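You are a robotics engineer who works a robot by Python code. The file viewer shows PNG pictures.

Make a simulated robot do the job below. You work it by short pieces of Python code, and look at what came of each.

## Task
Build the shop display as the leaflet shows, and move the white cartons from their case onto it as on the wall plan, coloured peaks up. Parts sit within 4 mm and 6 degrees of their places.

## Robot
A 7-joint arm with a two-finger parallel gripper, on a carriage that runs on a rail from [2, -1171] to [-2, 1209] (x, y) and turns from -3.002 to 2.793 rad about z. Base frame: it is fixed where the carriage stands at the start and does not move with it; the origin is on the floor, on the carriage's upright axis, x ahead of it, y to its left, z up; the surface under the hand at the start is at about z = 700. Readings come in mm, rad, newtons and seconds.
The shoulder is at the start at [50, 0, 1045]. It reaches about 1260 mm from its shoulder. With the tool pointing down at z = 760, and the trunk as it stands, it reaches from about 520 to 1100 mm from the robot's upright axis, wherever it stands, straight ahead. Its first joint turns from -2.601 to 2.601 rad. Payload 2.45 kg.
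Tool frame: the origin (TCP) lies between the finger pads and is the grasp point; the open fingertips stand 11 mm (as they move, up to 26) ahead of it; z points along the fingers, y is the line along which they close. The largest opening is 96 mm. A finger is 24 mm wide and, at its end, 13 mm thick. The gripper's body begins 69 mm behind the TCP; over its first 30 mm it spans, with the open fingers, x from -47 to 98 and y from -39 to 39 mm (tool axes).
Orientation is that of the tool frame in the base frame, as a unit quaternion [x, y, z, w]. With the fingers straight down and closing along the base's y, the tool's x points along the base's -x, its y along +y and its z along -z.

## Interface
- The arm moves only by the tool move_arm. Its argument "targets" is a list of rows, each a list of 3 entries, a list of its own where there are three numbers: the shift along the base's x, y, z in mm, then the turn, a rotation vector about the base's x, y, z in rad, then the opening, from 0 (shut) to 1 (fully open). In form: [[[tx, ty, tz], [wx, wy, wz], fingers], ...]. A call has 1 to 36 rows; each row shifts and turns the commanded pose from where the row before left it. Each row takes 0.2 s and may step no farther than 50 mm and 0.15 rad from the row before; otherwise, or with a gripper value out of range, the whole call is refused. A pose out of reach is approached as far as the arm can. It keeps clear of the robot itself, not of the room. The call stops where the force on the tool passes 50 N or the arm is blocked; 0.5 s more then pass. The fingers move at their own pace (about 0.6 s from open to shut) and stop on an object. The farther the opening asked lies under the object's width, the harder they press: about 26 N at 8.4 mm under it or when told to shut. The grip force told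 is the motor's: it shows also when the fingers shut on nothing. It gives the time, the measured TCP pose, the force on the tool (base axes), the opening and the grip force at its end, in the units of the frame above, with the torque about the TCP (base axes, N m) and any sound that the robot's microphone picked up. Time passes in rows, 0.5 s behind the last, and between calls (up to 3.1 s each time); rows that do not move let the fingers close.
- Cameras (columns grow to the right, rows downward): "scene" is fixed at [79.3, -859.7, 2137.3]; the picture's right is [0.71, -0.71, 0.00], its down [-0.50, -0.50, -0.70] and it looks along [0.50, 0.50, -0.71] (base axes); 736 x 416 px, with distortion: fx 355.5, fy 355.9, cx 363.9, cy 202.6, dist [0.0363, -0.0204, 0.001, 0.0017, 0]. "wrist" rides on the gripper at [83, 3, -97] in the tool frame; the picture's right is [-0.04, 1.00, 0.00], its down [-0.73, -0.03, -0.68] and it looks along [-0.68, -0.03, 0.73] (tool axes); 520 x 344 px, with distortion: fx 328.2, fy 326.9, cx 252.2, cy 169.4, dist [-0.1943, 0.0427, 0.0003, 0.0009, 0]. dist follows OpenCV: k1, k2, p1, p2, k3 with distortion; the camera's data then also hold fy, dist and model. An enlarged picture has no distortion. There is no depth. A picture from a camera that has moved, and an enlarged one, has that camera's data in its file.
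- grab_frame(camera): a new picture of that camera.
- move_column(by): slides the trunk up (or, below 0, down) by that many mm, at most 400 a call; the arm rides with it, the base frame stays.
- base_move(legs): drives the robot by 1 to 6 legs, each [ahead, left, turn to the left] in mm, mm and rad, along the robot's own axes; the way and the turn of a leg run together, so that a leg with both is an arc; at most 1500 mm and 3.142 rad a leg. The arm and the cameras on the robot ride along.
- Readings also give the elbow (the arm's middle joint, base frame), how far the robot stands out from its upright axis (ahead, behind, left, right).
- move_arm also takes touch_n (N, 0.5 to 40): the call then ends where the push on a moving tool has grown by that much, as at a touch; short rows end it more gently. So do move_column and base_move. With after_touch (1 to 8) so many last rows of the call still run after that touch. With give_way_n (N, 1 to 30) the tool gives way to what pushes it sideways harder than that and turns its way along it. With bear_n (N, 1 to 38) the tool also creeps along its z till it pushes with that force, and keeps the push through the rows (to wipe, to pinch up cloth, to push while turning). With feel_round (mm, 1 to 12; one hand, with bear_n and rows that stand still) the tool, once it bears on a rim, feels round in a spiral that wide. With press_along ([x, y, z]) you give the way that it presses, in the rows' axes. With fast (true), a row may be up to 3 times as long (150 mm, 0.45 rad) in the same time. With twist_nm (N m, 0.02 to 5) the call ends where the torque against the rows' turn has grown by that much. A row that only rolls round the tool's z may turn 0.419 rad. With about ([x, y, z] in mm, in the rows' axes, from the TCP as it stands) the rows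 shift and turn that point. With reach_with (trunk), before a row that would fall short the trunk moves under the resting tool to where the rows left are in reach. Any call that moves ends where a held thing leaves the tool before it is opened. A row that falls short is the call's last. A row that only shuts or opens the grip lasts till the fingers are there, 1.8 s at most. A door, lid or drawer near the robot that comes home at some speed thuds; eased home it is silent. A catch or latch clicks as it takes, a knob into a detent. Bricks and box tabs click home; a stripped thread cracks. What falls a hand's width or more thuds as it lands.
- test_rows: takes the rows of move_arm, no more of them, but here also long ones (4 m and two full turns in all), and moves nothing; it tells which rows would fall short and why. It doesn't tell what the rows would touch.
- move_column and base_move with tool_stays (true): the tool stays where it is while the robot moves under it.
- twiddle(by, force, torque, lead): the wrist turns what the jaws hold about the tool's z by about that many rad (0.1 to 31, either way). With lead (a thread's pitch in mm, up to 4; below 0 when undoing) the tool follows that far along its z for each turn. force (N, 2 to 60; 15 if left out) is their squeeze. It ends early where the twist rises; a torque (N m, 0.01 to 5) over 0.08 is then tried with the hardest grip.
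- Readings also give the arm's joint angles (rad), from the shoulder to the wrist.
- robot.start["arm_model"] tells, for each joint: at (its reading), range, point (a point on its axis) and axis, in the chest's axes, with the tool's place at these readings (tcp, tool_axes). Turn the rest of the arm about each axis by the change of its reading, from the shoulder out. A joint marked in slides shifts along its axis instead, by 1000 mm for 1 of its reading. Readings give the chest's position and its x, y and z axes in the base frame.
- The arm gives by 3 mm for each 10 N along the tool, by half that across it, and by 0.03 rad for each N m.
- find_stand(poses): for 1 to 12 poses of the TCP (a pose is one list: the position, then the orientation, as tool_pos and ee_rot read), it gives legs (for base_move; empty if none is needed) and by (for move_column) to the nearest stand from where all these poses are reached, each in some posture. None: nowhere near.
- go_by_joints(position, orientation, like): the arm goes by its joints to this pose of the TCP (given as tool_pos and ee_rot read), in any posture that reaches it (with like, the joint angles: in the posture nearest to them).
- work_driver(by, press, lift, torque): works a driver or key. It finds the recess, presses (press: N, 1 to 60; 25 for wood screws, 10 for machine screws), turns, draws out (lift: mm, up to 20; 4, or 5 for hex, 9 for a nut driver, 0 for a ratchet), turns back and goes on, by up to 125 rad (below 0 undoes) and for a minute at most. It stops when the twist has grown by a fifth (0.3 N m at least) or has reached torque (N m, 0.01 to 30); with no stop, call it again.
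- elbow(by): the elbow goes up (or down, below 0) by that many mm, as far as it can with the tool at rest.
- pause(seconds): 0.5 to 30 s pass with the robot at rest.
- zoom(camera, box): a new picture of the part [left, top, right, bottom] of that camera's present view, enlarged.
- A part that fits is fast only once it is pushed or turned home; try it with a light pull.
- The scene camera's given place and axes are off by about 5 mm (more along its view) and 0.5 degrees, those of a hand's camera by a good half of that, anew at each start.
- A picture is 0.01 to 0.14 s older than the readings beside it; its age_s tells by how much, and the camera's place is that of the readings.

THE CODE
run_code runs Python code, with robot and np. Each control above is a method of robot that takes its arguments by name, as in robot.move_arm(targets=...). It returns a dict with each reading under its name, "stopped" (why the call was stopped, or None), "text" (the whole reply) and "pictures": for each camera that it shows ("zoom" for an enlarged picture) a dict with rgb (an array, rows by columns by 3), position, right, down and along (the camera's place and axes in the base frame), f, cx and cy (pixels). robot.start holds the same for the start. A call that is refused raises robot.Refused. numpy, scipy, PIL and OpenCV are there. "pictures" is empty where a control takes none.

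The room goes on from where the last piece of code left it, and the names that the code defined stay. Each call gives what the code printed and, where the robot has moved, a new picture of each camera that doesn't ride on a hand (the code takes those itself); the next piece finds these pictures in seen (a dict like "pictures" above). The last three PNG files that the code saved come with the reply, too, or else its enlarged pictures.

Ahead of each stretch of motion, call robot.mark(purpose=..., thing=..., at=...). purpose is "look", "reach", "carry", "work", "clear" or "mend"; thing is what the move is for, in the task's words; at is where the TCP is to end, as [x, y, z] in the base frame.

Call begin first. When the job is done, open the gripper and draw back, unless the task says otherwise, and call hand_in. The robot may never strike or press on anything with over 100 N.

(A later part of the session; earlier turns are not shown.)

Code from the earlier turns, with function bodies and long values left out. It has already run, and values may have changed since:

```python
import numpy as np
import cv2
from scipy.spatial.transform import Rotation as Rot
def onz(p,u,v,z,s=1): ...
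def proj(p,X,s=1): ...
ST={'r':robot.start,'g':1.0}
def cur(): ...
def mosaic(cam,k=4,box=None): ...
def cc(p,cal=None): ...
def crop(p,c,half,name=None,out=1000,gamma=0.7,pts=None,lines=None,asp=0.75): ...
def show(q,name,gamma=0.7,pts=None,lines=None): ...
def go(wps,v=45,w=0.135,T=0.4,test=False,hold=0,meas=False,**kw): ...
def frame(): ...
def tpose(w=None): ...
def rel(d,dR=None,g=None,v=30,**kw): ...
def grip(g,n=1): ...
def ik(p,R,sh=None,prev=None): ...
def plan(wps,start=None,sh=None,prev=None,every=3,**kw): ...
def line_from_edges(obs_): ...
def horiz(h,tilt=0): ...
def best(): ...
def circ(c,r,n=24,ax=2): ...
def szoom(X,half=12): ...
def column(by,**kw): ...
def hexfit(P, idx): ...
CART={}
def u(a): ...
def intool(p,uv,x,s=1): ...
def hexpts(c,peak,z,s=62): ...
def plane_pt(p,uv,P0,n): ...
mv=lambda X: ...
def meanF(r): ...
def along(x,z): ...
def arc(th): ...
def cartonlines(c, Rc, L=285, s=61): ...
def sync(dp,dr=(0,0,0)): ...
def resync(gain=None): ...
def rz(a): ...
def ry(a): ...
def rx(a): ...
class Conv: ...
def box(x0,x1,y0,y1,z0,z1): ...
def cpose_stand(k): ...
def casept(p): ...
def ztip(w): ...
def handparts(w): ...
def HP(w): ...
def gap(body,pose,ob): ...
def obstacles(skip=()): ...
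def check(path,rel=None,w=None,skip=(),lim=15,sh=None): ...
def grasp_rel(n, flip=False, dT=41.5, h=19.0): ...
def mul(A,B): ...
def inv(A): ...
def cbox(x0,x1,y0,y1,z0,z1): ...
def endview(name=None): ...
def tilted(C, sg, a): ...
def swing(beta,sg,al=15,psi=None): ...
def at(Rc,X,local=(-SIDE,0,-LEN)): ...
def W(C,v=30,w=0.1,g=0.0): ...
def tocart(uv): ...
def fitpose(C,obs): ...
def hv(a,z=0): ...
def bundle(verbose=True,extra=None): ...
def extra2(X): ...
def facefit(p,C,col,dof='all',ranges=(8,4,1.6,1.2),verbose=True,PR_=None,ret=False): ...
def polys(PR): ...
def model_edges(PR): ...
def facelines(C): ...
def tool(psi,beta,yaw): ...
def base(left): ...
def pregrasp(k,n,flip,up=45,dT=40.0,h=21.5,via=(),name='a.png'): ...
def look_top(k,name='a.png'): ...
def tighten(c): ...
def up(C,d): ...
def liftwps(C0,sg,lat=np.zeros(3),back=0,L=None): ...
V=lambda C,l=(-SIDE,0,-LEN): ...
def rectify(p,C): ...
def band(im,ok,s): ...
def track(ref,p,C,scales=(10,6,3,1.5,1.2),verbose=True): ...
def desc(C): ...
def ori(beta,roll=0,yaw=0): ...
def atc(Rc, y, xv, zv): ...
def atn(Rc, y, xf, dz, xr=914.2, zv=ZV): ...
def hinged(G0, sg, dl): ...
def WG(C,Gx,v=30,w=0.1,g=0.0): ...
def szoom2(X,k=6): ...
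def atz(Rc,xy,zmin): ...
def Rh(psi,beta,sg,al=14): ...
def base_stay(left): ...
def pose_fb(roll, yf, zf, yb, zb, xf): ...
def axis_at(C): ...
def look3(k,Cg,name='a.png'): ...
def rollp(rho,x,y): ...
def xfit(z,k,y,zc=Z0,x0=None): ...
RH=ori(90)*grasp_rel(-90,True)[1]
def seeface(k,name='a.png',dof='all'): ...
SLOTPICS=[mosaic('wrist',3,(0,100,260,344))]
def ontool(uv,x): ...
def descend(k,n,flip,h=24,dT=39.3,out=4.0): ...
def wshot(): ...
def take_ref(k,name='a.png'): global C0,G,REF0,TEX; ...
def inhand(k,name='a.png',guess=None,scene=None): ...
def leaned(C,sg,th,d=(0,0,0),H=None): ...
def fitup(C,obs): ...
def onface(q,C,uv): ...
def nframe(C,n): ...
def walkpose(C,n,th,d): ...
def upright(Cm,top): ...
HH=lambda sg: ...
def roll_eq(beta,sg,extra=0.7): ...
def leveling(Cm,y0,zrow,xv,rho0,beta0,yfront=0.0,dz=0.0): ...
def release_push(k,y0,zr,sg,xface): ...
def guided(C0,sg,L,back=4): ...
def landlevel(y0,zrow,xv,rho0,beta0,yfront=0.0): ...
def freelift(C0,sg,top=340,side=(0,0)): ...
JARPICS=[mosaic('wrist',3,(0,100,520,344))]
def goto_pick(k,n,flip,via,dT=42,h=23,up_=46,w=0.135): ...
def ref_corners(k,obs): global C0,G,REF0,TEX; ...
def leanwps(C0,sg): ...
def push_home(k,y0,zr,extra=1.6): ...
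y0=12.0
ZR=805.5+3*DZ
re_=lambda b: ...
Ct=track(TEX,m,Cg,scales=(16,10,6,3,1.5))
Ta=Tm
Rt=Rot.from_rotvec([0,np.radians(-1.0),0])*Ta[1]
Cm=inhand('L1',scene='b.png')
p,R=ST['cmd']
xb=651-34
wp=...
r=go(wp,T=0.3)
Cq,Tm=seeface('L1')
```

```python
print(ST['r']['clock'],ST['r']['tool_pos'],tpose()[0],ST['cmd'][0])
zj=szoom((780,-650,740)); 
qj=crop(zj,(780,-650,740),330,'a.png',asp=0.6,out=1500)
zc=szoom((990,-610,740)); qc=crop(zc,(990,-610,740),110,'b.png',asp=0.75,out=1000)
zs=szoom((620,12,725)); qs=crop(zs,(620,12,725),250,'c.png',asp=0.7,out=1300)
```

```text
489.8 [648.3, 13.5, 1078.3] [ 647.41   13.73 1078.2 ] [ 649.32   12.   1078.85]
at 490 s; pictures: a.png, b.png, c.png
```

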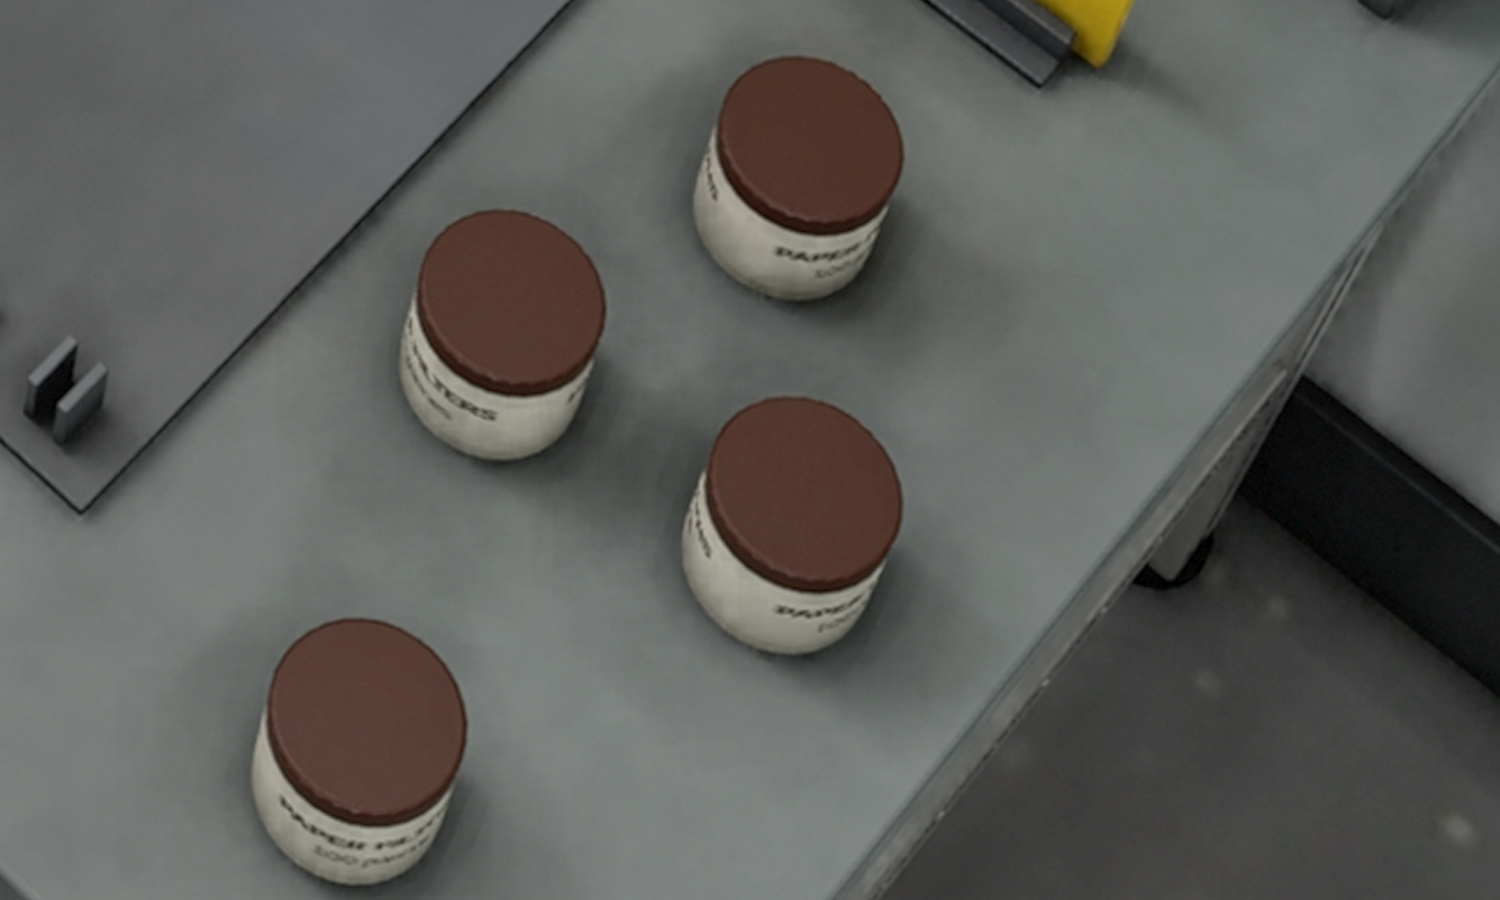

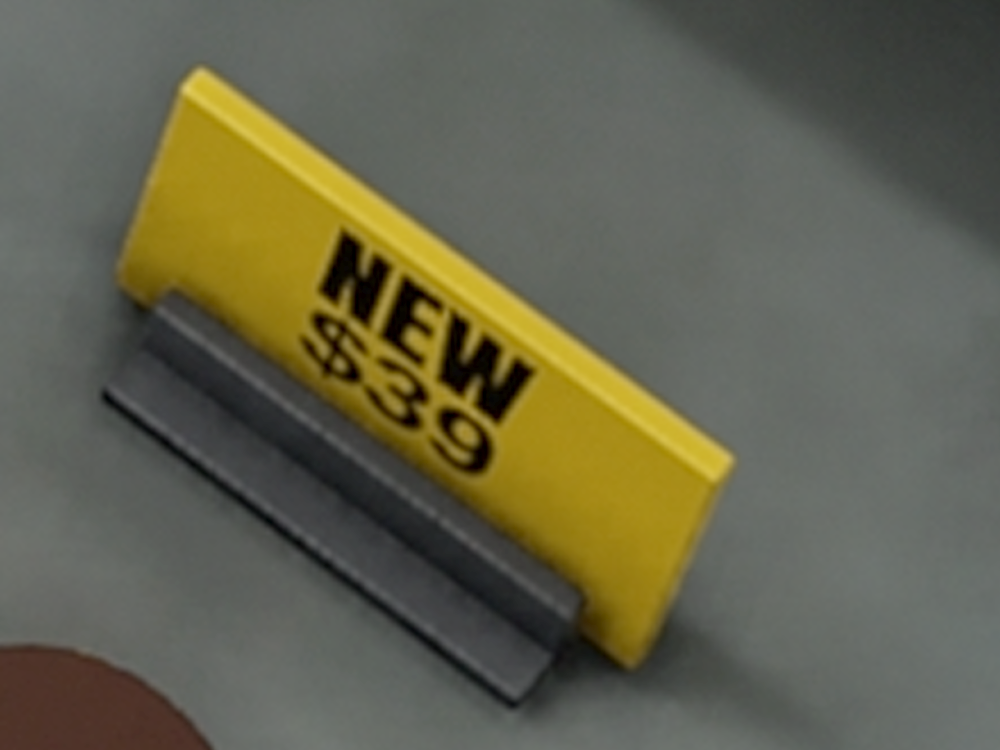

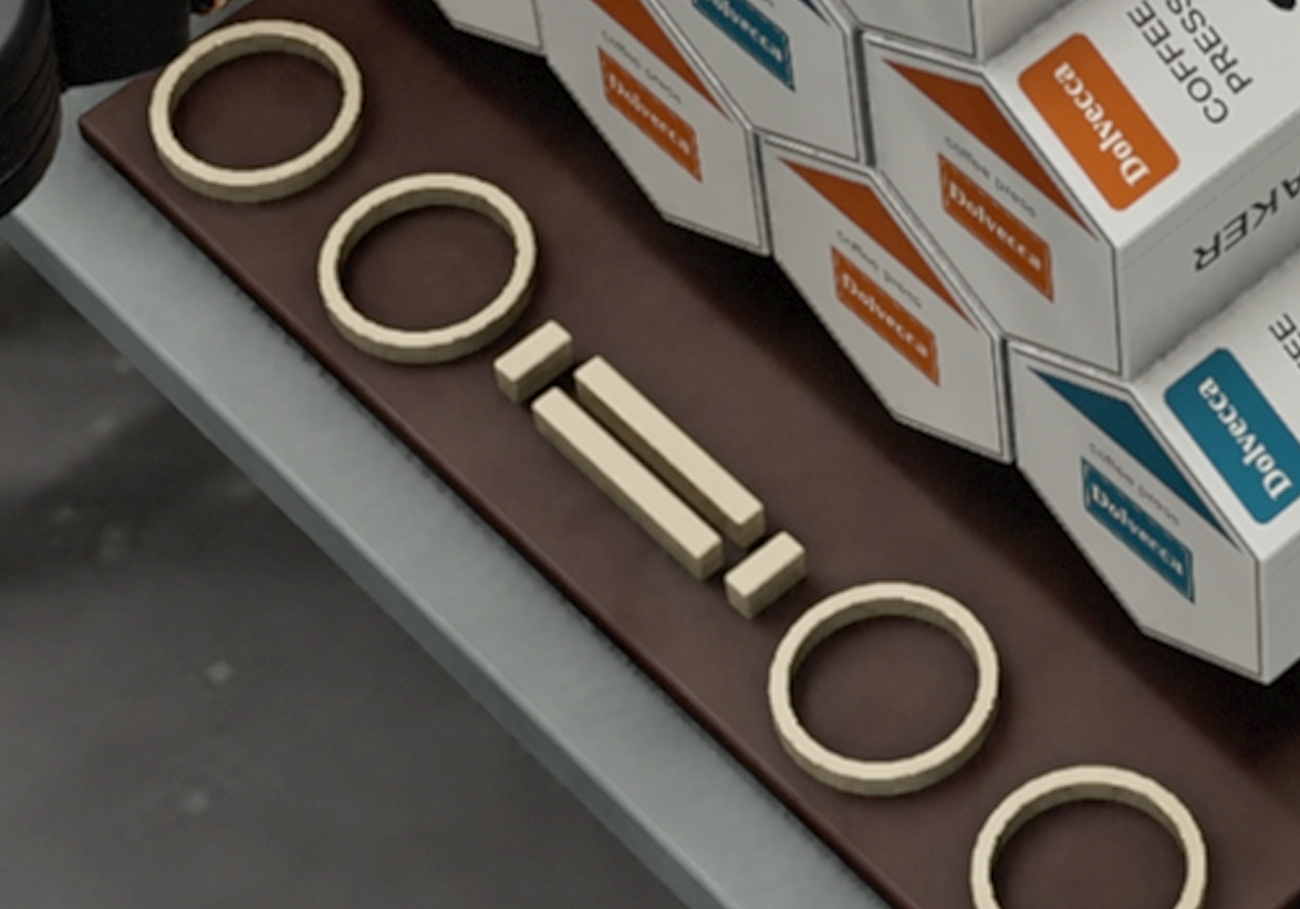

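```python
import inspect
print(cur())
```

```text
(array([ 648.3,   13.5, 1078.3]), Rotation.from_matrix(array([[ 0., -0.,  1.],
                            [ 1.,  0., -0.],
                            [-0.,  1.,  0.]])))
at 490 s; pictures: none, as the robot has not moved
```

```python
show(qj,'a.png',0.7); show(qc,'b.png',0.7); show(qs,'c.png',0.7)
print(ST['r']['text'])
```

```text
clock: 489.8
tool_pos: [648.3, 13.5, 1078.3]
ee_rot: [0.499, 0.5, 0.499, 0.501]
contact_force: [-2.4, -0.2, 1.1]
ft_torque: [0.02, 0.05, -0.03]
gripper_width: 39.6
finger_force: 0.0
joint angles: [1.084, 1.412, 0.176, 0.176, 1.658, -1.08, -0.187]
elbow: [386.2, 101.6, 1093.5]
joints allow a turn about the tool's z of: [3.142, -2.793]
trunk travel left (down, up): [-712.0, -2.0]
robot x, y, heading: [-1.7, 714.7, 0.005]
stands out: [668.0, 267.0, 704.0, 2098.0]
chest position: [-2.1, 716.9, 1207.9]
chest axes: [[0.9999, 0.011, 0.0002], [-0.011, 0.9999, 0.0], [-0.0002, 0.0, 1.0]]
at 490 s; pictures: a.png, b.png, c.png
```

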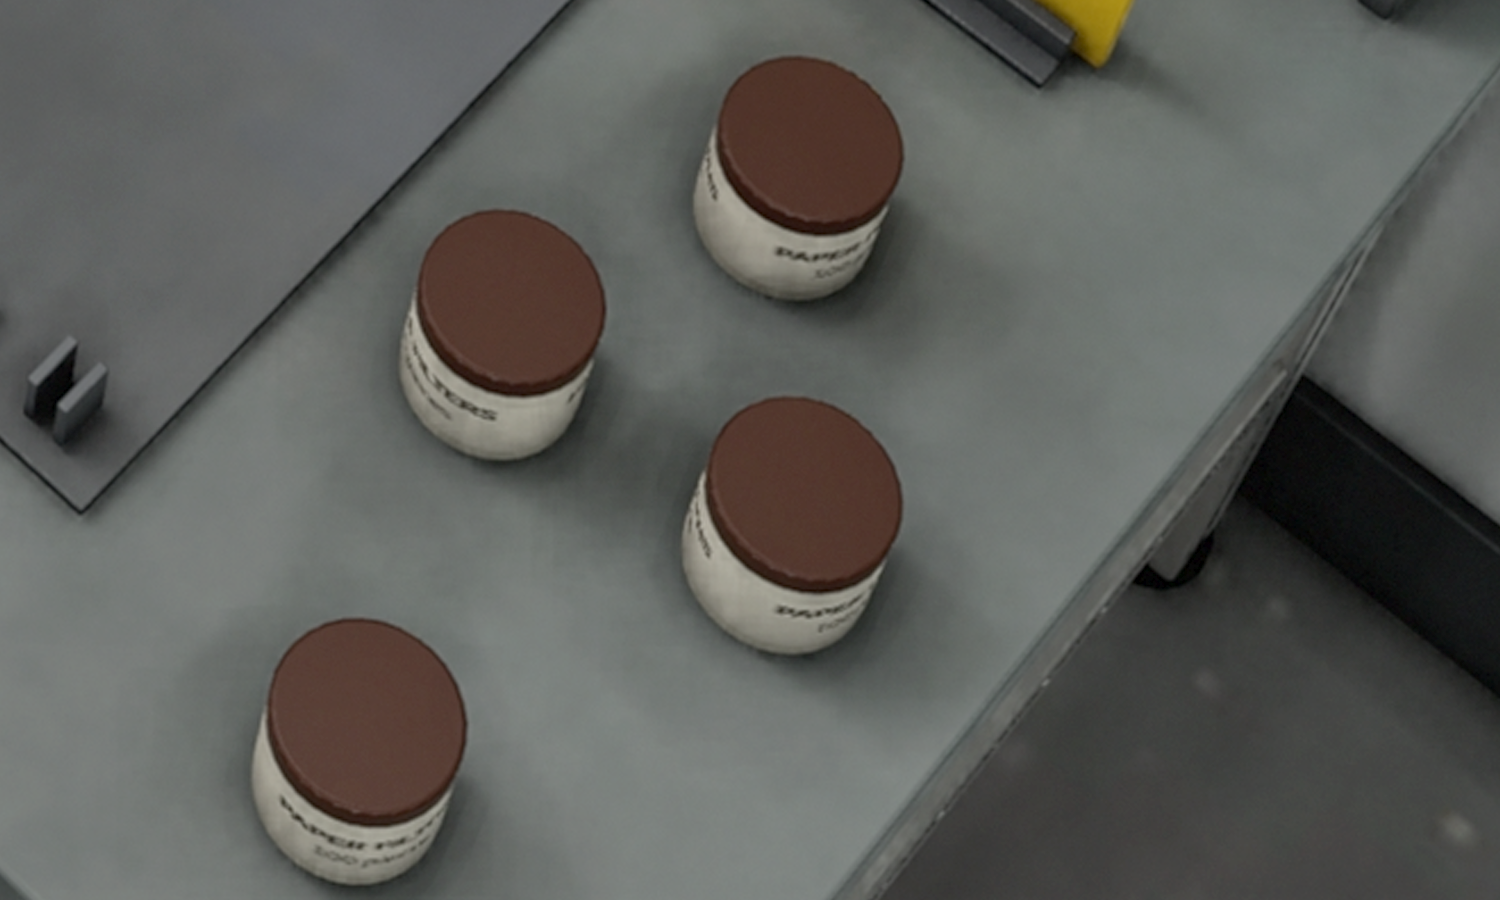

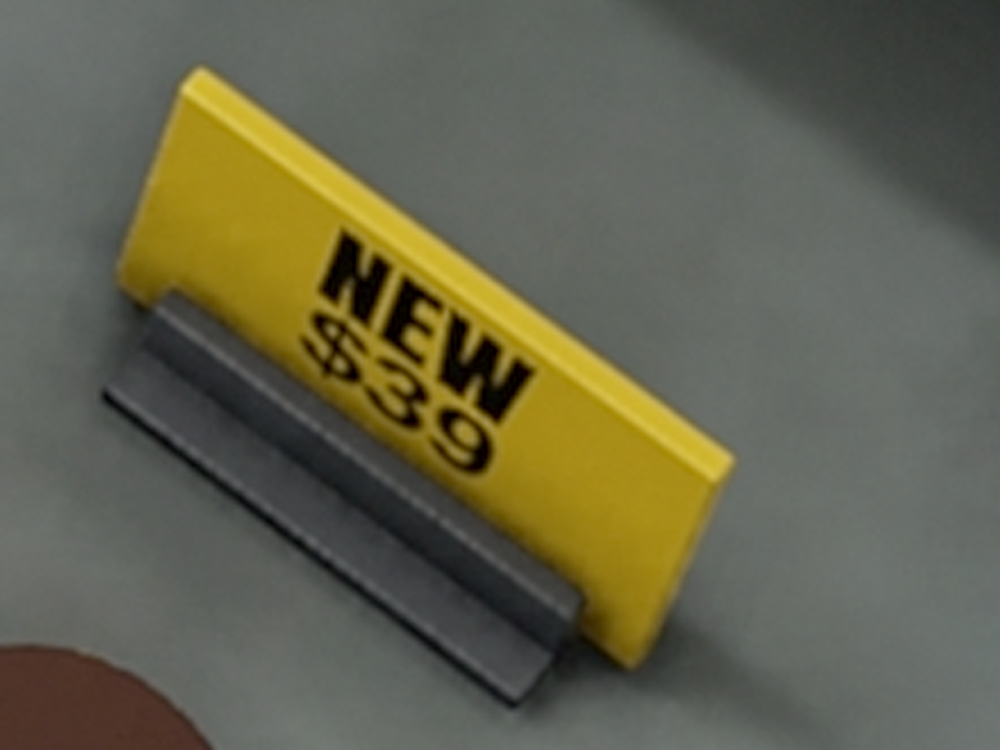

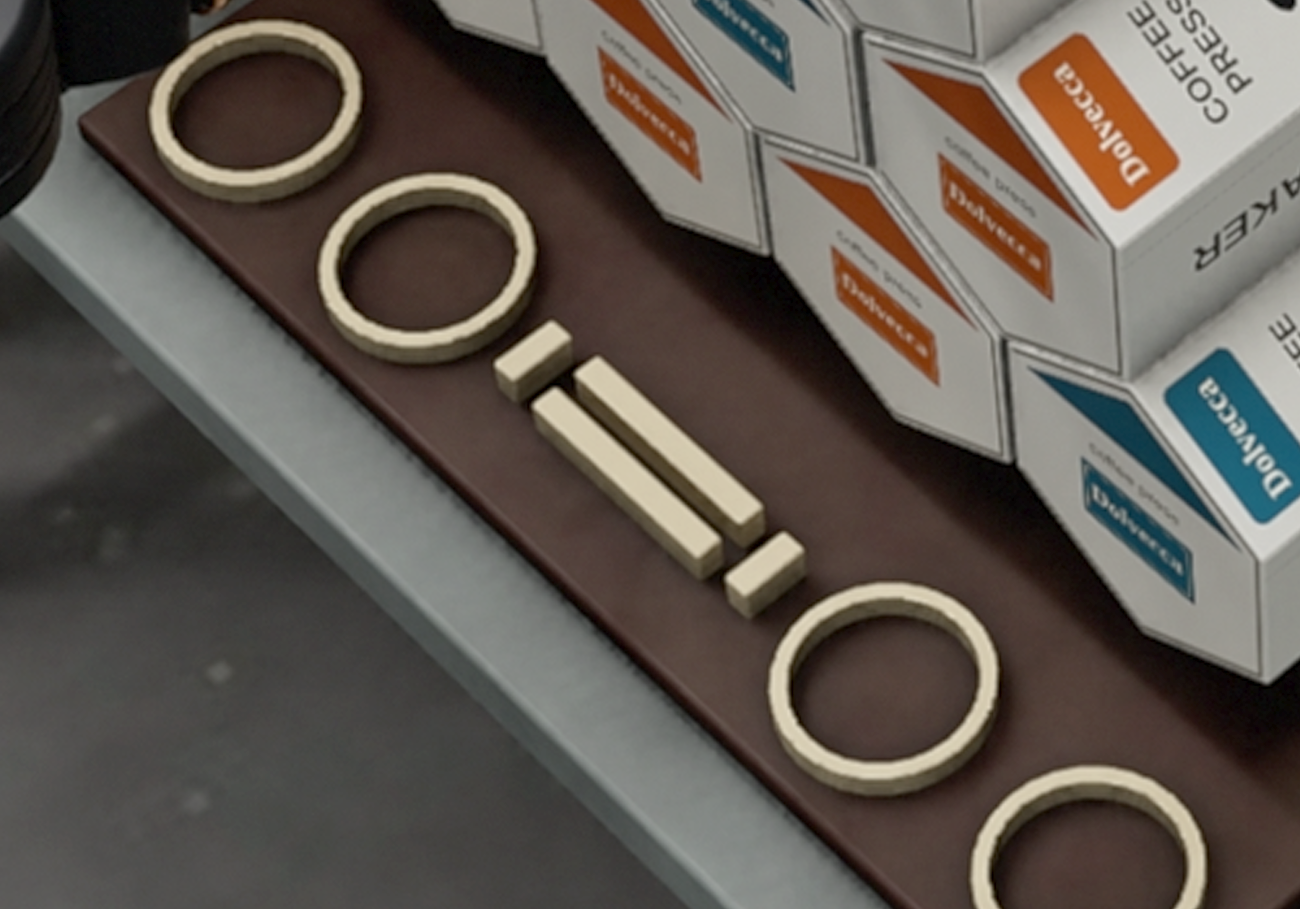

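```python
from scipy.optimize import least_squares
J=cc(qj)
lids=[(811,138),(513,296),(805,487),(368,714)]; bots=[(797,299),(498,460),(788,653),(355,884)]
im=qj['rgb'].astype(float)
red=(im[...,0]-im[...,1])
mask=((red>12)&(im[...,0]<120)&(im[...,2]>0.45*im[...,0])).astype(np.uint8)
n,lab,stats,cent=cv2.connectedComponentsWithStats(mask)
for (l,b) in zip(lids,bots):
    k=lab[l[1],l[0]]; m=(lab==k).astype(np.uint8)
    c=max(cv2.findContours(m,cv2.RETR_EXTERNAL,cv2.CHAIN_APPROX_NONE)[0],key=len)[:,0,:]
    up=c[c[:,1]<l[1]+5]
    for h in (50,55,60,65):
        P=np.array([onz(J,a,b_,705+h) for a,b_ in up])
        f=least_squares(lambda v:np.hypot(P[:,0]-v[0],P[:,1]-v[1])-v[2],[*P[:,:2].mean(0),30]).x
        pb=proj(J,circ((f[0],f[1],705),f[2]-0.5,200))
        print(l,h,f,'bottom',pb[pb[:,1].argmax()],b)
```

```text
(811, 138) 50 [ -280.71 -1752.02  1672.31] bottom [-644975.89 1089111.41] (797, 299)
(811, 138) 55 [ -279.42 -1748.79  1666.25] bottom [-458479.12  774992.24] (797, 299)
(811, 138) 60 [ -278.13 -1745.56  1660.2 ] bottom [-355125.42  600912.21] (797, 299)
(811, 138) 65 [ -276.84 -1742.33  1654.14] bottom [-289426.57  490254.69] (797, 299)
(513, 296) 50 [ 514.01 -943.43  547.51] bottom [1779.01 6035.66] (498, 460)
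(513, 296) 55 [ 512.42 -943.13  545.53] bottom [1768.89 6024.12] (498, 460)
(513, 296) 60 [ 510.83 -942.83  543.54] bottom [1758.79 6012.59] (498, 460)
(513, 296) 65 [ 509.24 -942.53  541.56] bottom [1748.71 6001.09] (498, 460)
(805, 487) 50 [ 699.22 -746.87  295.55] bottom [1063.27 2201.  ] (788, 653)
(805, 487) 55 [ 696.96 -747.28  294.48] bottom [1058.54 2205.1 ] (788, 653)
(805, 487) 60 [ 694.7  -747.69  293.41] bottom [1053.82 2209.19] (788, 653)
(805, 487) 65 [ 692.44 -748.1   292.34] bottom [1049.08 2213.3 ] (788, 653)
(368, 714) 50 [ 631.55 -622.     26.75] bottom [355.91 878.8 ] (355, 884)
(368, 714) 55 [ 629.54 -622.87   26.65] bottom [353.8  885.76] (355, 884)
(368, 714) 60 [ 627.52 -623.73   26.55] bottom [351.69 892.74] (355, 884)
(368, 714) 65 [ 625.51 -624.59   26.46] bottom [349.57 899.72] (355, 884)
at 490 s; pictures: none, as the robot has not moved
```

```python
print([qj['rgb'][l[1],l[0]] for l in lids], qj['rgb'][400,1000], qj['rgb'][260,740])
sm=cv2.GaussianBlur(im,(0,0),1.5)
JAR=[]
for (l,b) in zip(lids,bots):
    # radial edge search
    c0=sm[l[1]-20:l[1]+20,l[0]-20:l[0]+20].reshape(-1,3).mean(0)
    pts=[]
    for a in np.radians(np.arange(-165,15,6)):
        rr=np.arange(60,115,0.5); xs=l[0]+rr*np.cos(a); ys=l[1]+rr*np.sin(a)
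        v=cv2.remap(sm.astype(np.float32),xs[None].astype(np.float32),ys[None].astype(np.float32),cv2.INTER_LINEAR)[0]
        g=np.gradient(v[:,1]+v[:,2]); i=g.argmax(); pts.append((xs[i],ys[i]))
    pts=np.array(pts)
    for h in (52,54,56,58):
        P=np.array([onz(J,a,b_,705+h) for a,b_ in pts])
        f=least_squares(lambda v:np.hypot(P[:,0]-v[0],P[:,1]-v[1])-v[2],[*P[:,:2].mean(0),30],loss='soft_l1',f_scale=0.3).x
        pb=proj(J,circ((f[0],f[1],705),f[2]-0.5,200))
        print(l,h,f,'bottom',pb[pb[:,1].argmax()],b)
        if h==54: JAR.append(f)
L=[]
for f in JAR: L+= [circ((f[0],f[1],759),f[2],48),circ((f[0],f[1],705),f[2],48)]
show(qj,'a.png',0.7,None,L)
```

```text
[array([48, 24, 19], dtype=uint8), array([53, 30, 23], dtype=uint8), array([53, 29, 22], dtype=uint8), array([59, 35, 29], dtype=uint8)] [74 78 75] [104 101  89]
(811, 138) 52 [ 866.52 -607.13   27.87] bottom [795.59 301.57] (797, 299)
(811, 138) 54 [ 865.37 -607.49   27.83] bottom [794.39 304.69] (797, 299)
(811, 138) 56 [ 864.23 -607.86   27.79] bottom [793.18 307.82] (797, 299)
(811, 138) 58 [ 863.08 -608.23   27.75] bottom [791.97 310.95] (797, 299)
(513, 296) 52 [ 760.29 -574.15   27.81] bottom [499.9  460.81] (498, 460)
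(513, 296) 54 [ 759.3  -574.57   27.77] bottom [498.96 463.85] (498, 460)
(513, 296) 56 [ 758.3  -574.98   27.73] bottom [498.02 466.9 ] (498, 460)
(513, 296) 58 [ 757.31 -575.4    27.69] bottom [497.08 469.94] (498, 460)
(805, 487) 52 [ 773.5  -670.46   27.84] bottom [789.18 655.13] (788, 653)
(805, 487) 54 [ 772.48 -670.73   27.8 ] bottom [787.91 658.06] (788, 653)
(805, 487) 56 [ 771.47 -671.01   27.76] bottom [786.65 661.  ] (788, 653)
(805, 487) 58 [ 770.46 -671.28   27.72] bottom [785.38 663.93] (788, 653)
(368, 714) 52 [ 630.99 -622.49   27.76] bottom [356.41 885.13] (355, 884)
(368, 714) 54 [ 630.19 -622.84   27.72] bottom [355.57 887.92] (355, 884)
(368, 714) 56 [ 629.38 -623.18   27.68] bottom [354.72 890.7 ] (355, 884)
(368, 714) 58 [ 628.57 -623.53   27.64] bottom [353.87 893.49] (355, 884)
at 490 s; pictures: a.png
```

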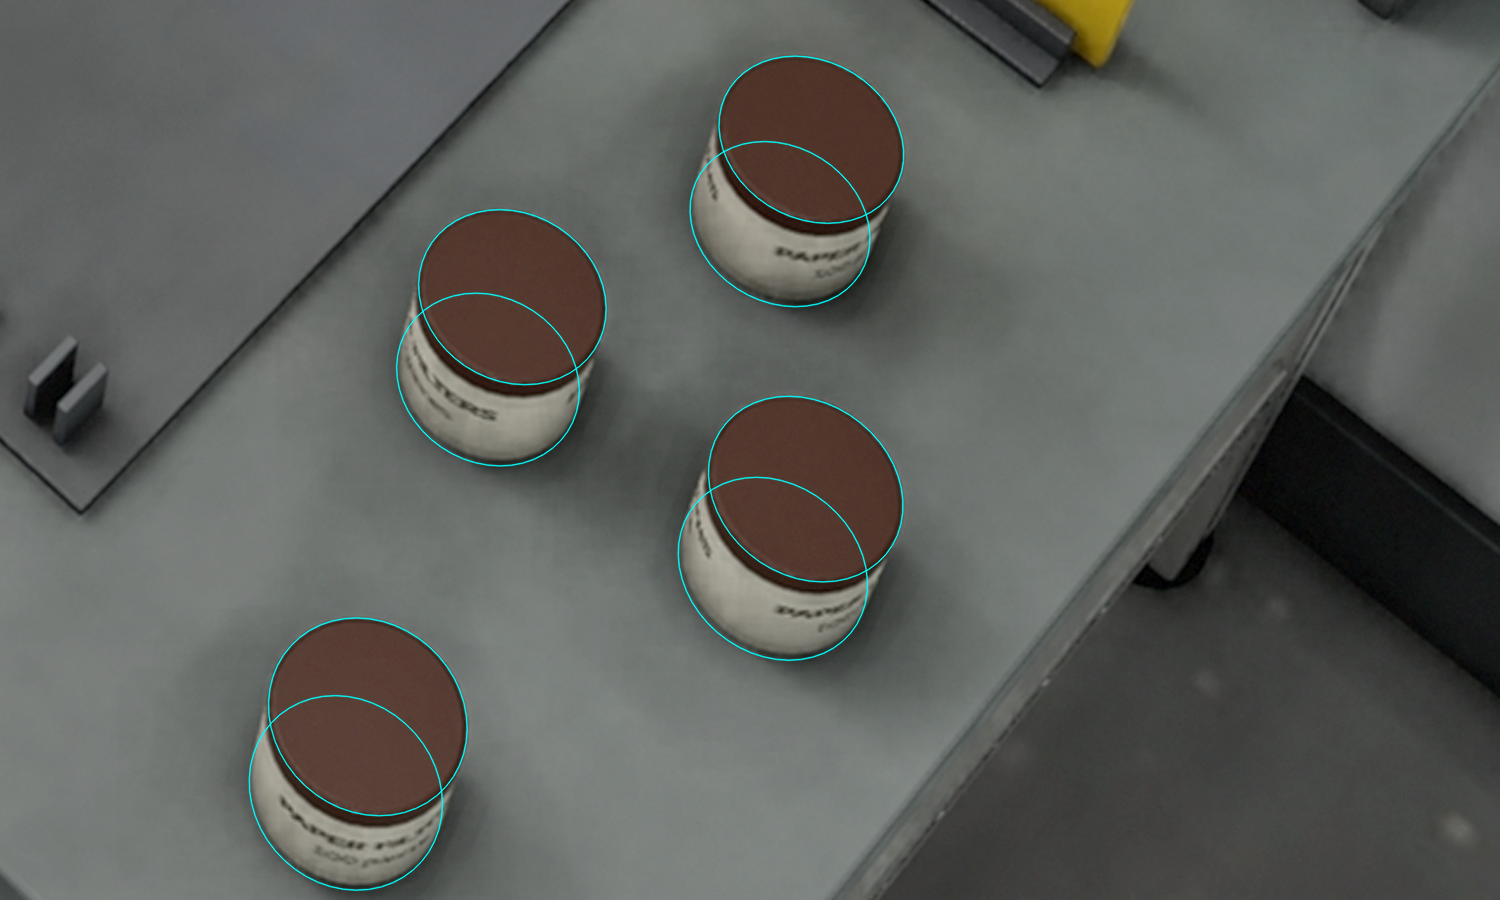

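```python
S=cc(qs)
fb=[(531,404),(557,387),(722,541),(698,561)]; bb=[(574,372),(599,356),(764,504),(739,526)]
e1=[(494,363),(551,321),(571,335),(515,380)]; e2=[(724,578),(785,532),(804,549),(745,597)]
# heights from the vertical edges
for top,bot in (((745,597),(749,617)),((698,561),(702,581)),((515,380),(519,402))):
    b=onz(S,*bot,715); print('h',b,[ (h,np.round(onz(S,*top,715+h)[:2]-b[:2],1)) for h in (10,12,14)])
for nm,pp in (('front',fb),('back',bb),('e1',e1),('e2',e2)):
    print(nm,[np.round(onz(S,*p,727)[:2],1) for p in pp])
C=cc(qc)
for p in ((118,280),(632,670)): print('bot',onz(C,*p,707))
for h in (50,55,60,65): print(h,[np.round(onz(C,*p,707+h)[:2],1) for p in ((183,88),(717,483),(200,67),(737,458))])
print(len(SLOTPICS),len(JARPICS),[ (np.round(p['position']),p['rgb'].shape) for p in SLOTPICS+JARPICS])
```

```text
h [607.17 -49.21 715.  ] [(10, array([0. , 0.6])), (12, array([-0.7, -0.5])), (14, array([-1.5, -1.7]))]
h [605.36 -29.19 715.  ] [(10, array([0. , 0.6])), (12, array([-0.7, -0.6])), (14, array([-1.5, -1.8]))]
h [607.39  62.51 715.  ] [(10, array([0.6, 1. ])), (12, array([-0.1, -0.3])), (14, array([-0.9, -1.6]))]
front [array([605.1,  51.5]), array([614.9,  50.9]), array([614.5, -29.3]), array([604.6, -29.8])]
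back [array([622.2,  51.6]), array([631.7,  50.9]), array([632.3, -28. ]), array([621.7, -28.8])]
e1 [array([606.6,  71.9]), array([629.5,  72.1]), array([630.6,  63.4]), array([607.2,  62.2])]
e2 [array([606.3, -40.1]), array([630.2, -40.3]), array([630.3, -49.1]), array([606.4, -49.8])]
bot [ 981.8  -549.67  707.  ]
bot [ 981.15 -648.88  707.  ]
50 [array([ 987.1, -547.4]), array([ 986.8, -647.8]), array([ 992.4, -547.1]), array([ 992.8, -647.5])]
55 [array([ 983.8, -548.6]), array([ 983.5, -648.5]), array([ 989. , -548.2]), array([ 989.5, -648.3])]
60 [array([ 980.5, -549.7]), array([ 980.2, -649.3]), array([ 985.7, -549.4]), array([ 986.2, -649.1])]
65 [array([ 977.2, -550.8]), array([ 976.9, -650.1]), array([ 982.4, -550.5]), array([ 982.8, -649.9])]
3 1 [(array([535., 151., 810.]), (840, 906, 3)), (array([495., 205., 899.]), (840, 906, 3)), (array([497.,  96., 899.]), (840, 906, 3)), (array([498., -13., 898.]), (878, 1847, 3))]
at 490 s; pictures: none, as the robot has not moved
```

```python
def ringfit(p,c,z,r0=31,ro=37):
    P=cc(p); g=cv2.GaussianBlur(p['rgb'].astype(np.float32).mean(2),(0,0),1.0)
    # top face is brightest: find its inner and outer edges radially
    pi=[];po=[]
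    for a in np.radians(np.arange(0,360,6)):
        rr=np.arange(22,46,0.1); X=np.c_[c[0]+rr*np.cos(a),c[1]+rr*np.sin(a),np.full(len(rr),z)]
        uv=proj(P,X)
        if uv.min()<1 or uv[:,0].max()>g.shape[1]-2 or uv[:,1].max()>g.shape[0]-2: continue
        v=cv2.remap(g,uv[None,:,0].astype(np.float32),uv[None,:,1].astype(np.float32),cv2.INTER_LINEAR)[0]
        k=v.argmax(); th=v[k]-0.3*(v[k]-v.min())
        i=k
        while i>0 and v[i]>th: i-=1
        j=k
        while j<len(v)-1 and v[j]>th: j+=1
        pi.append(X[i,:2]); po.append(X[j,:2])
    out=[]
    for Q in (np.array(pi),np.array(po)):
        out.append(least_squares(lambda v:np.hypot(Q[:,0]-v[0],Q[:,1]-v[1])-v[2],[*c[:2],30],loss='soft_l1',f_scale=0.3).x)
    return out
RING0=[(618.5,212.5),(618.5,121.9),(619,-97.8),(618.6,-189)]
for c in RING0: print(ringfit(qs,c,723))
L=[circ((*c,723),r,48) for c in RING0 for r in (30,36)]
def bx(x0,x1,y0,y1,z): return np.array([[x0,y0,z],[x1,y0,z],[x1,y1,z],[x0,y1,z],[x0,y0,z]])
SL=[bx(604.9,614.9,-29,51.5,727),bx(621.9,631.9,-29,51.5,727),bx(606.4,630.4,62.8,72,727),bx(606.4,630.4,-49.4,-40.2,727)]
show(SLOTPICS[1],'a.png',0.7,None,L+SL); show(SLOTPICS[2],'b.png',0.7,None,L+SL); show(JARPICS[0],'c.png',0.7,None,L+SL)
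```

```text
[array([618.11, 212.22,  29.11]), array([618.04, 212.3 ,  33.73])]
[array([618.22, 122.04,  29.22]), array([618.2 , 122.04,  33.78])]
[array([618.43, -98.78,  29.14]), array([618.38, -98.77,  33.8 ])]
[array([ 618.4 , -189.19,   29.25]), array([ 618.68, -188.94,   33.68])]
at 490 s; pictures: a.png, b.png, c.png
```

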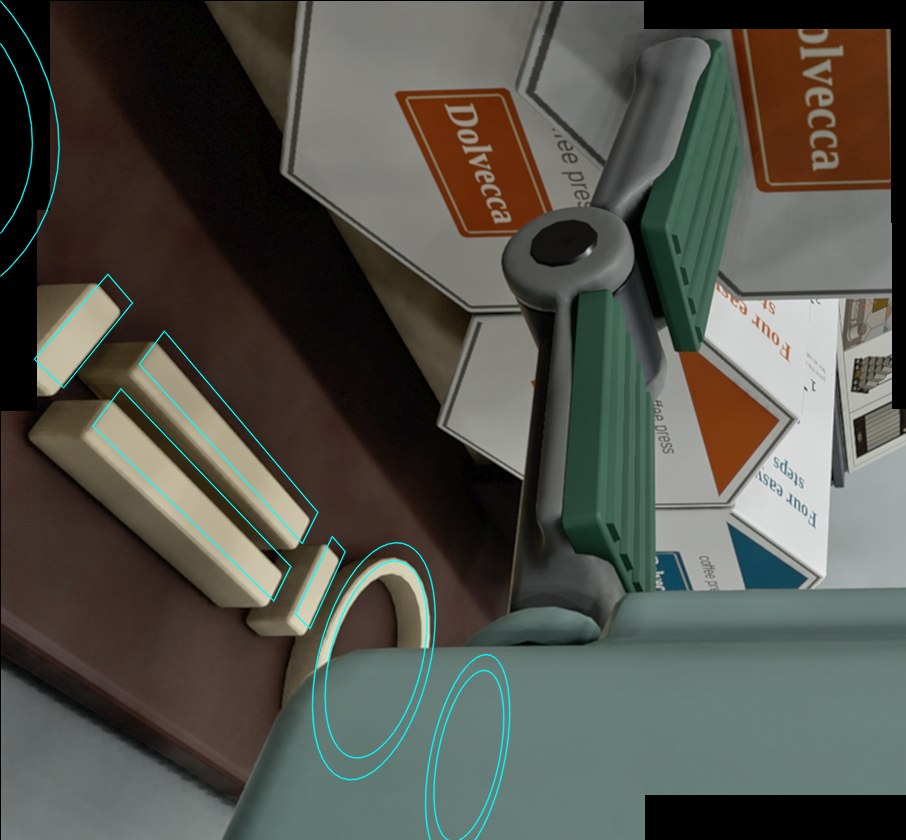

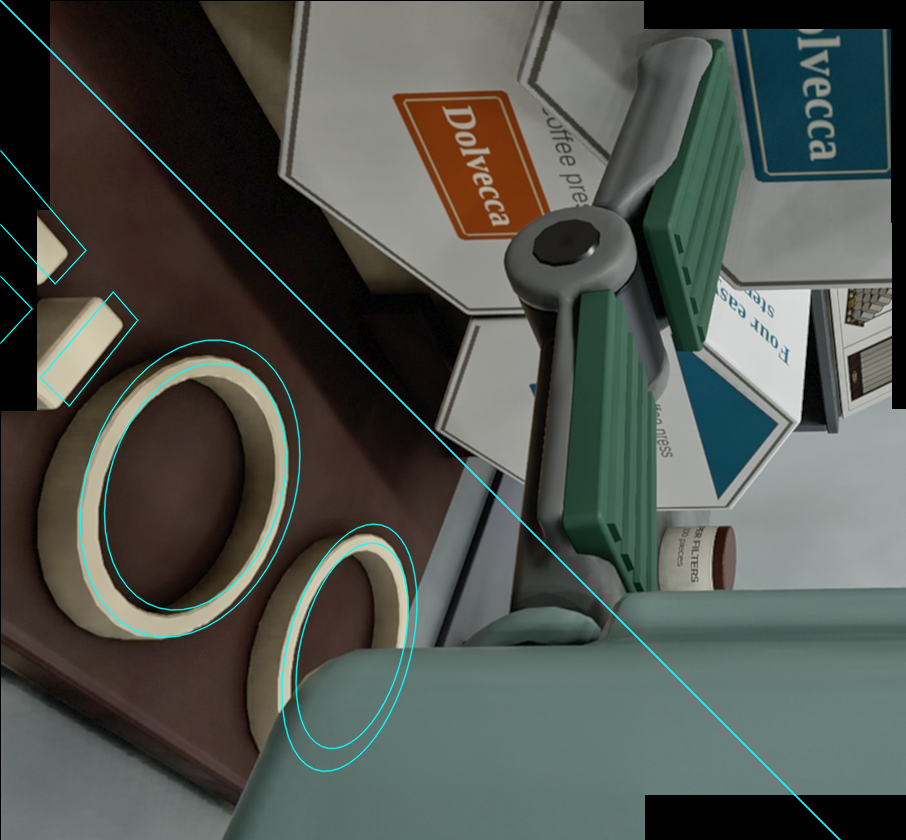

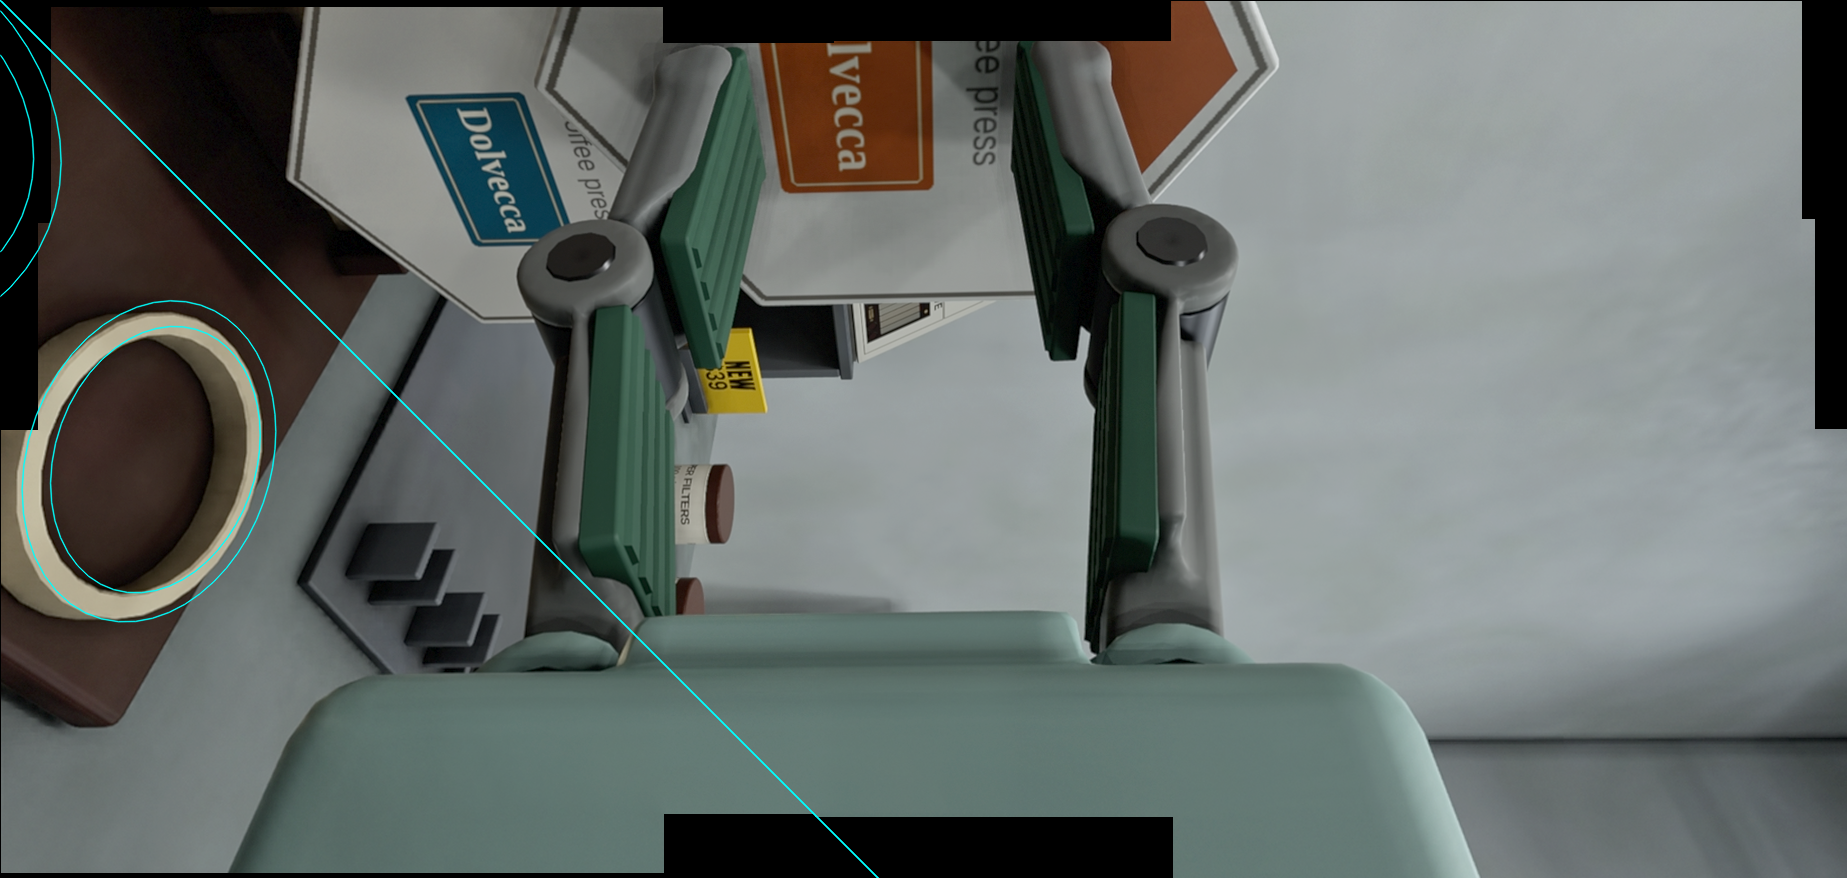

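```python
p,R=best()
X=p-R.apply([0,0,140])
z=szoom(X)
def tc(zz,r,x0=0): 
    t=np.linspace(0,2*np.pi,49); return p+R.apply(np.c_[x0+r*np.cos(t),r*np.sin(t),np.full(49,zz)])
m=mosaic('scene',6,box=None) if False else z
q=crop(z,X,z['rgb'].shape[1]/2,'a.png',out=1400,asp=0.6)
crop(z,X,z['rgb'].shape[1]/2,'b.png',out=1400,asp=0.6,lines=[tc(-100,50),tc(-150,50),tc(-216.6,50)]);
print(robot.start['arm_model'])
```

```text
{'at': [0.12741, 1.9525, 0.13038, 0.1761, 0.0, -1.9525, -0.12723], 'range': [[-2.56563, 2.56563], [0.66323, 2.40855], [0.0, 0.29671], [0.0, 0.29671], [-2.86234, 2.86234], [-2.00713, 2.00713], [-3.00197, 3.00197]], 'point': [[50.0, 0.0, -130.0], [50.0, 0.0, 0.0], [483.0, -55.4, 175.2], [663.5, -78.6, 248.2], [663.5, -78.6, 248.2], [755.6, -90.3, 285.5], [755.6, -90.3, 220.5]], 'axis': [[0.0, 0.0, -1.0], [-0.127, -0.9919, 0.0], [0.9205, -0.1179, 0.3725], [0.9205, -0.1179, 0.3725], [0.9205, -0.1179, 0.3725], [-0.127, -0.9919, 0.0], [0.0, 0.0, -1.0]], 'slides': [False, False, True, True, False, False, False], 'tcp': [755.6, -90.4, 68.9], 'tool_axes': [[-1.0, 0.0001, 0.0], [0.0001, 1.0, 0.0], [0.0, 0.0, -1.0]]}
at 490 s; pictures: a.png, b.png
```

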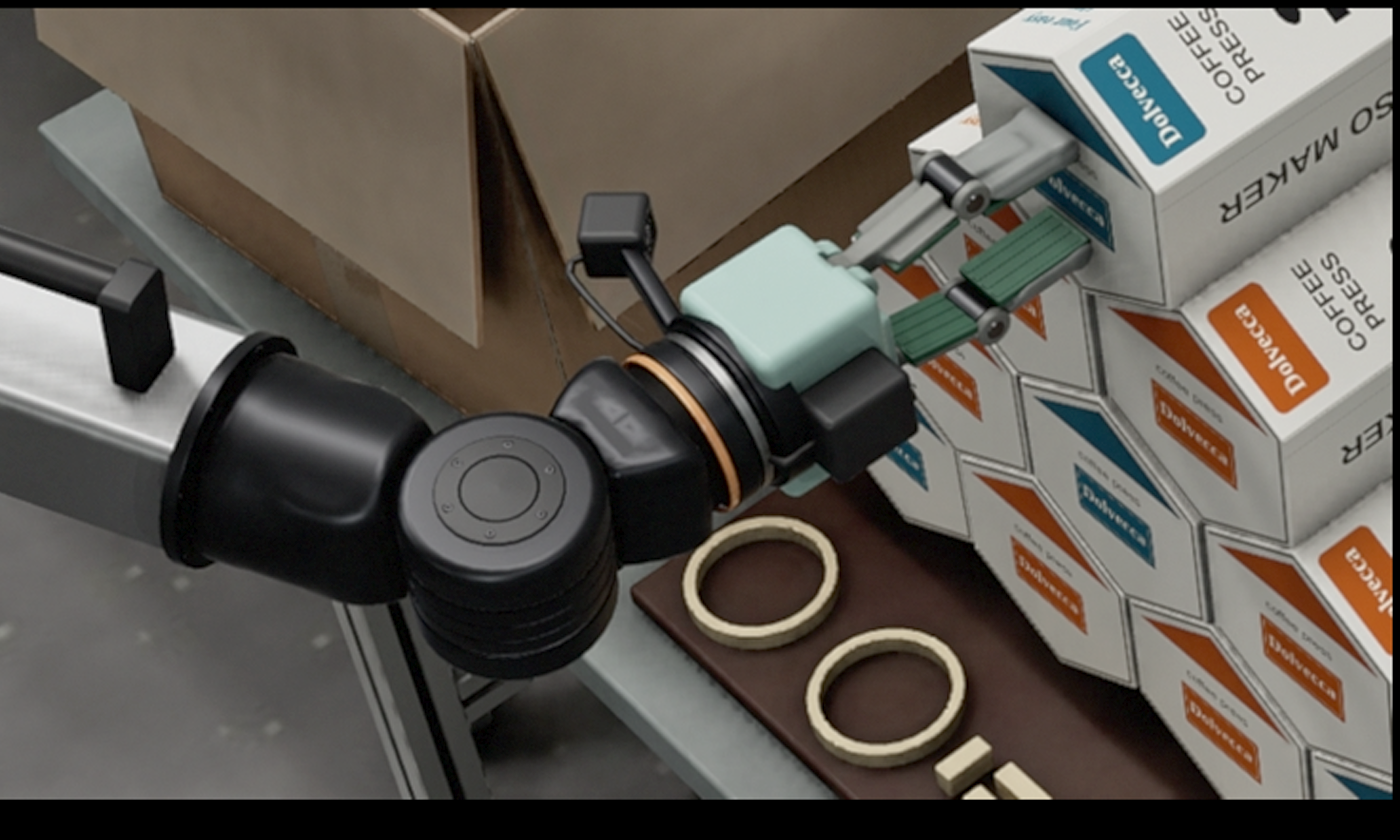

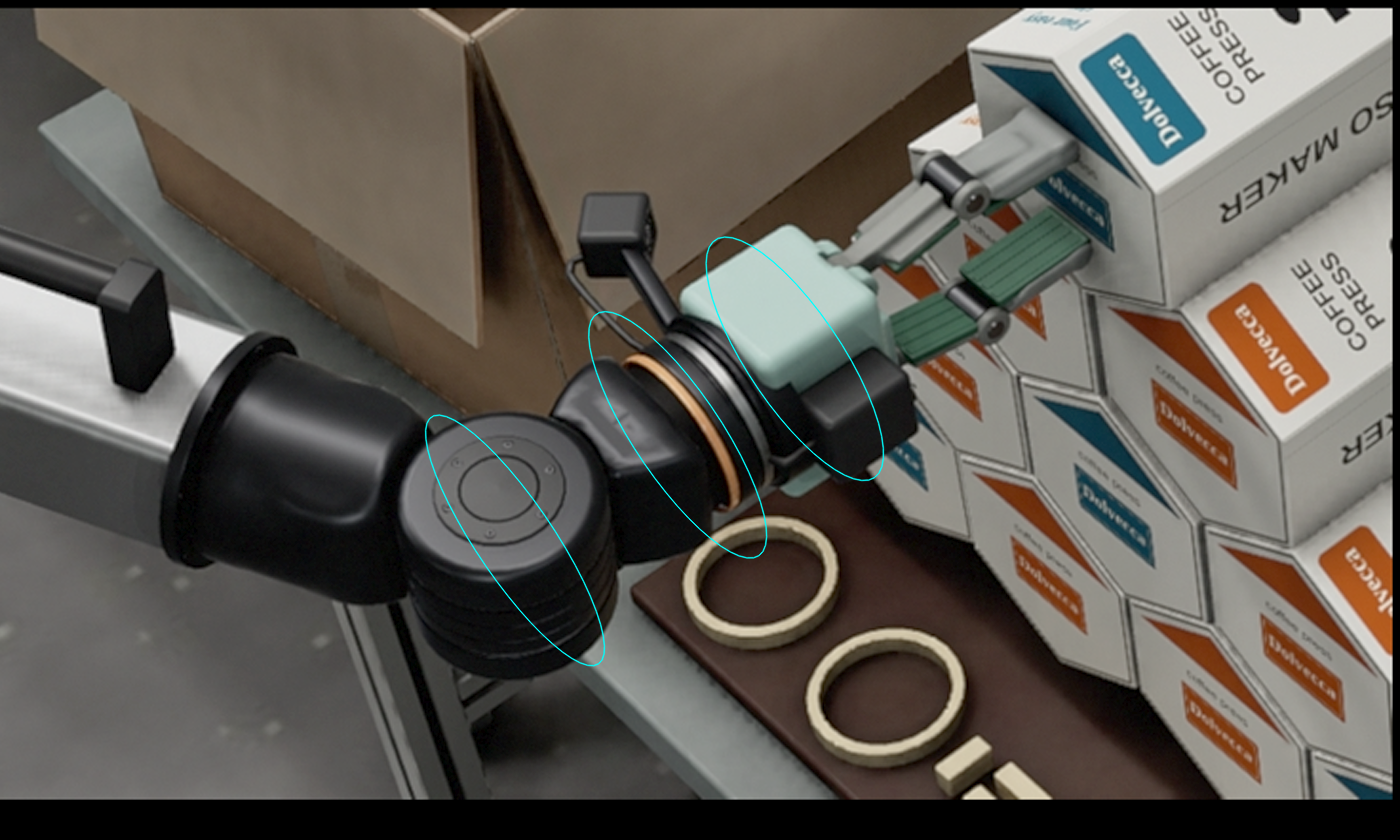

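```python
JAR=[np.array(v) for v in ((866.0,-607.3),(759.8,-574.4),(773.0,-670.6),(630.6,-622.7))]
def unwrap(p,c,r=28,z0=705,z1=760,a0=90,a1=330):
    A,Z=np.meshgrid(np.radians(np.arange(a0,a1,0.2)),np.arange(z1,z0,-0.2))
    X=np.c_[c[0]+r*np.cos(A.ravel()),c[1]+r*np.sin(A.ravel()),Z.ravel()]
    uv=proj(cc(p),X).astype(np.float32)
    im=cv2.remap(p['rgb'],uv[:,0].reshape(A.shape),uv[:,1].reshape(A.shape),cv2.INTER_CUBIC)
    im=(255*(im/255.)**0.6).astype(np.uint8)
    for a in range(a0,a1,30): cv2.line(im,(int((a-a0)*5),0),(int((a-a0)*5),25),(0,255,255),1); cv2.putText(im,str(a),(int((a-a0)*5)+3,20),0,0.6,(0,255,255),1)
    return im
from PIL import Image
Image.fromarray(np.concatenate([unwrap(qj,c) for c in JAR],0)).save('a.png')
# wrist cap
qq=cc(q); wcn=p-R.apply([0,0,216.6]); print(wcn)
for zc in (35,40,45,50,55):
    c=onz(qq,498,488,wcn[2]+zc); print(zc,c-wcn,np.linalg.norm(onz(qq,607,488,wcn[2]+zc-4)-onz(qq,399,500,wcn[2]+zc-4))/2)
```

```text
[ 431.74   13.11 1078.22]
35 [-2.63 -6.36 35.  ] 33.96285879139194
40 [ -4.36 -10.6   40.  ] 33.79738170109094
45 [ -6.09 -14.84  45.  ] 33.63190461078994
50 [ -7.83 -19.08  50.  ] 33.46642752048893
55 [ -9.56 -23.32  55.  ] 33.30095043018796
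at 490 s; pictures: a.png
```

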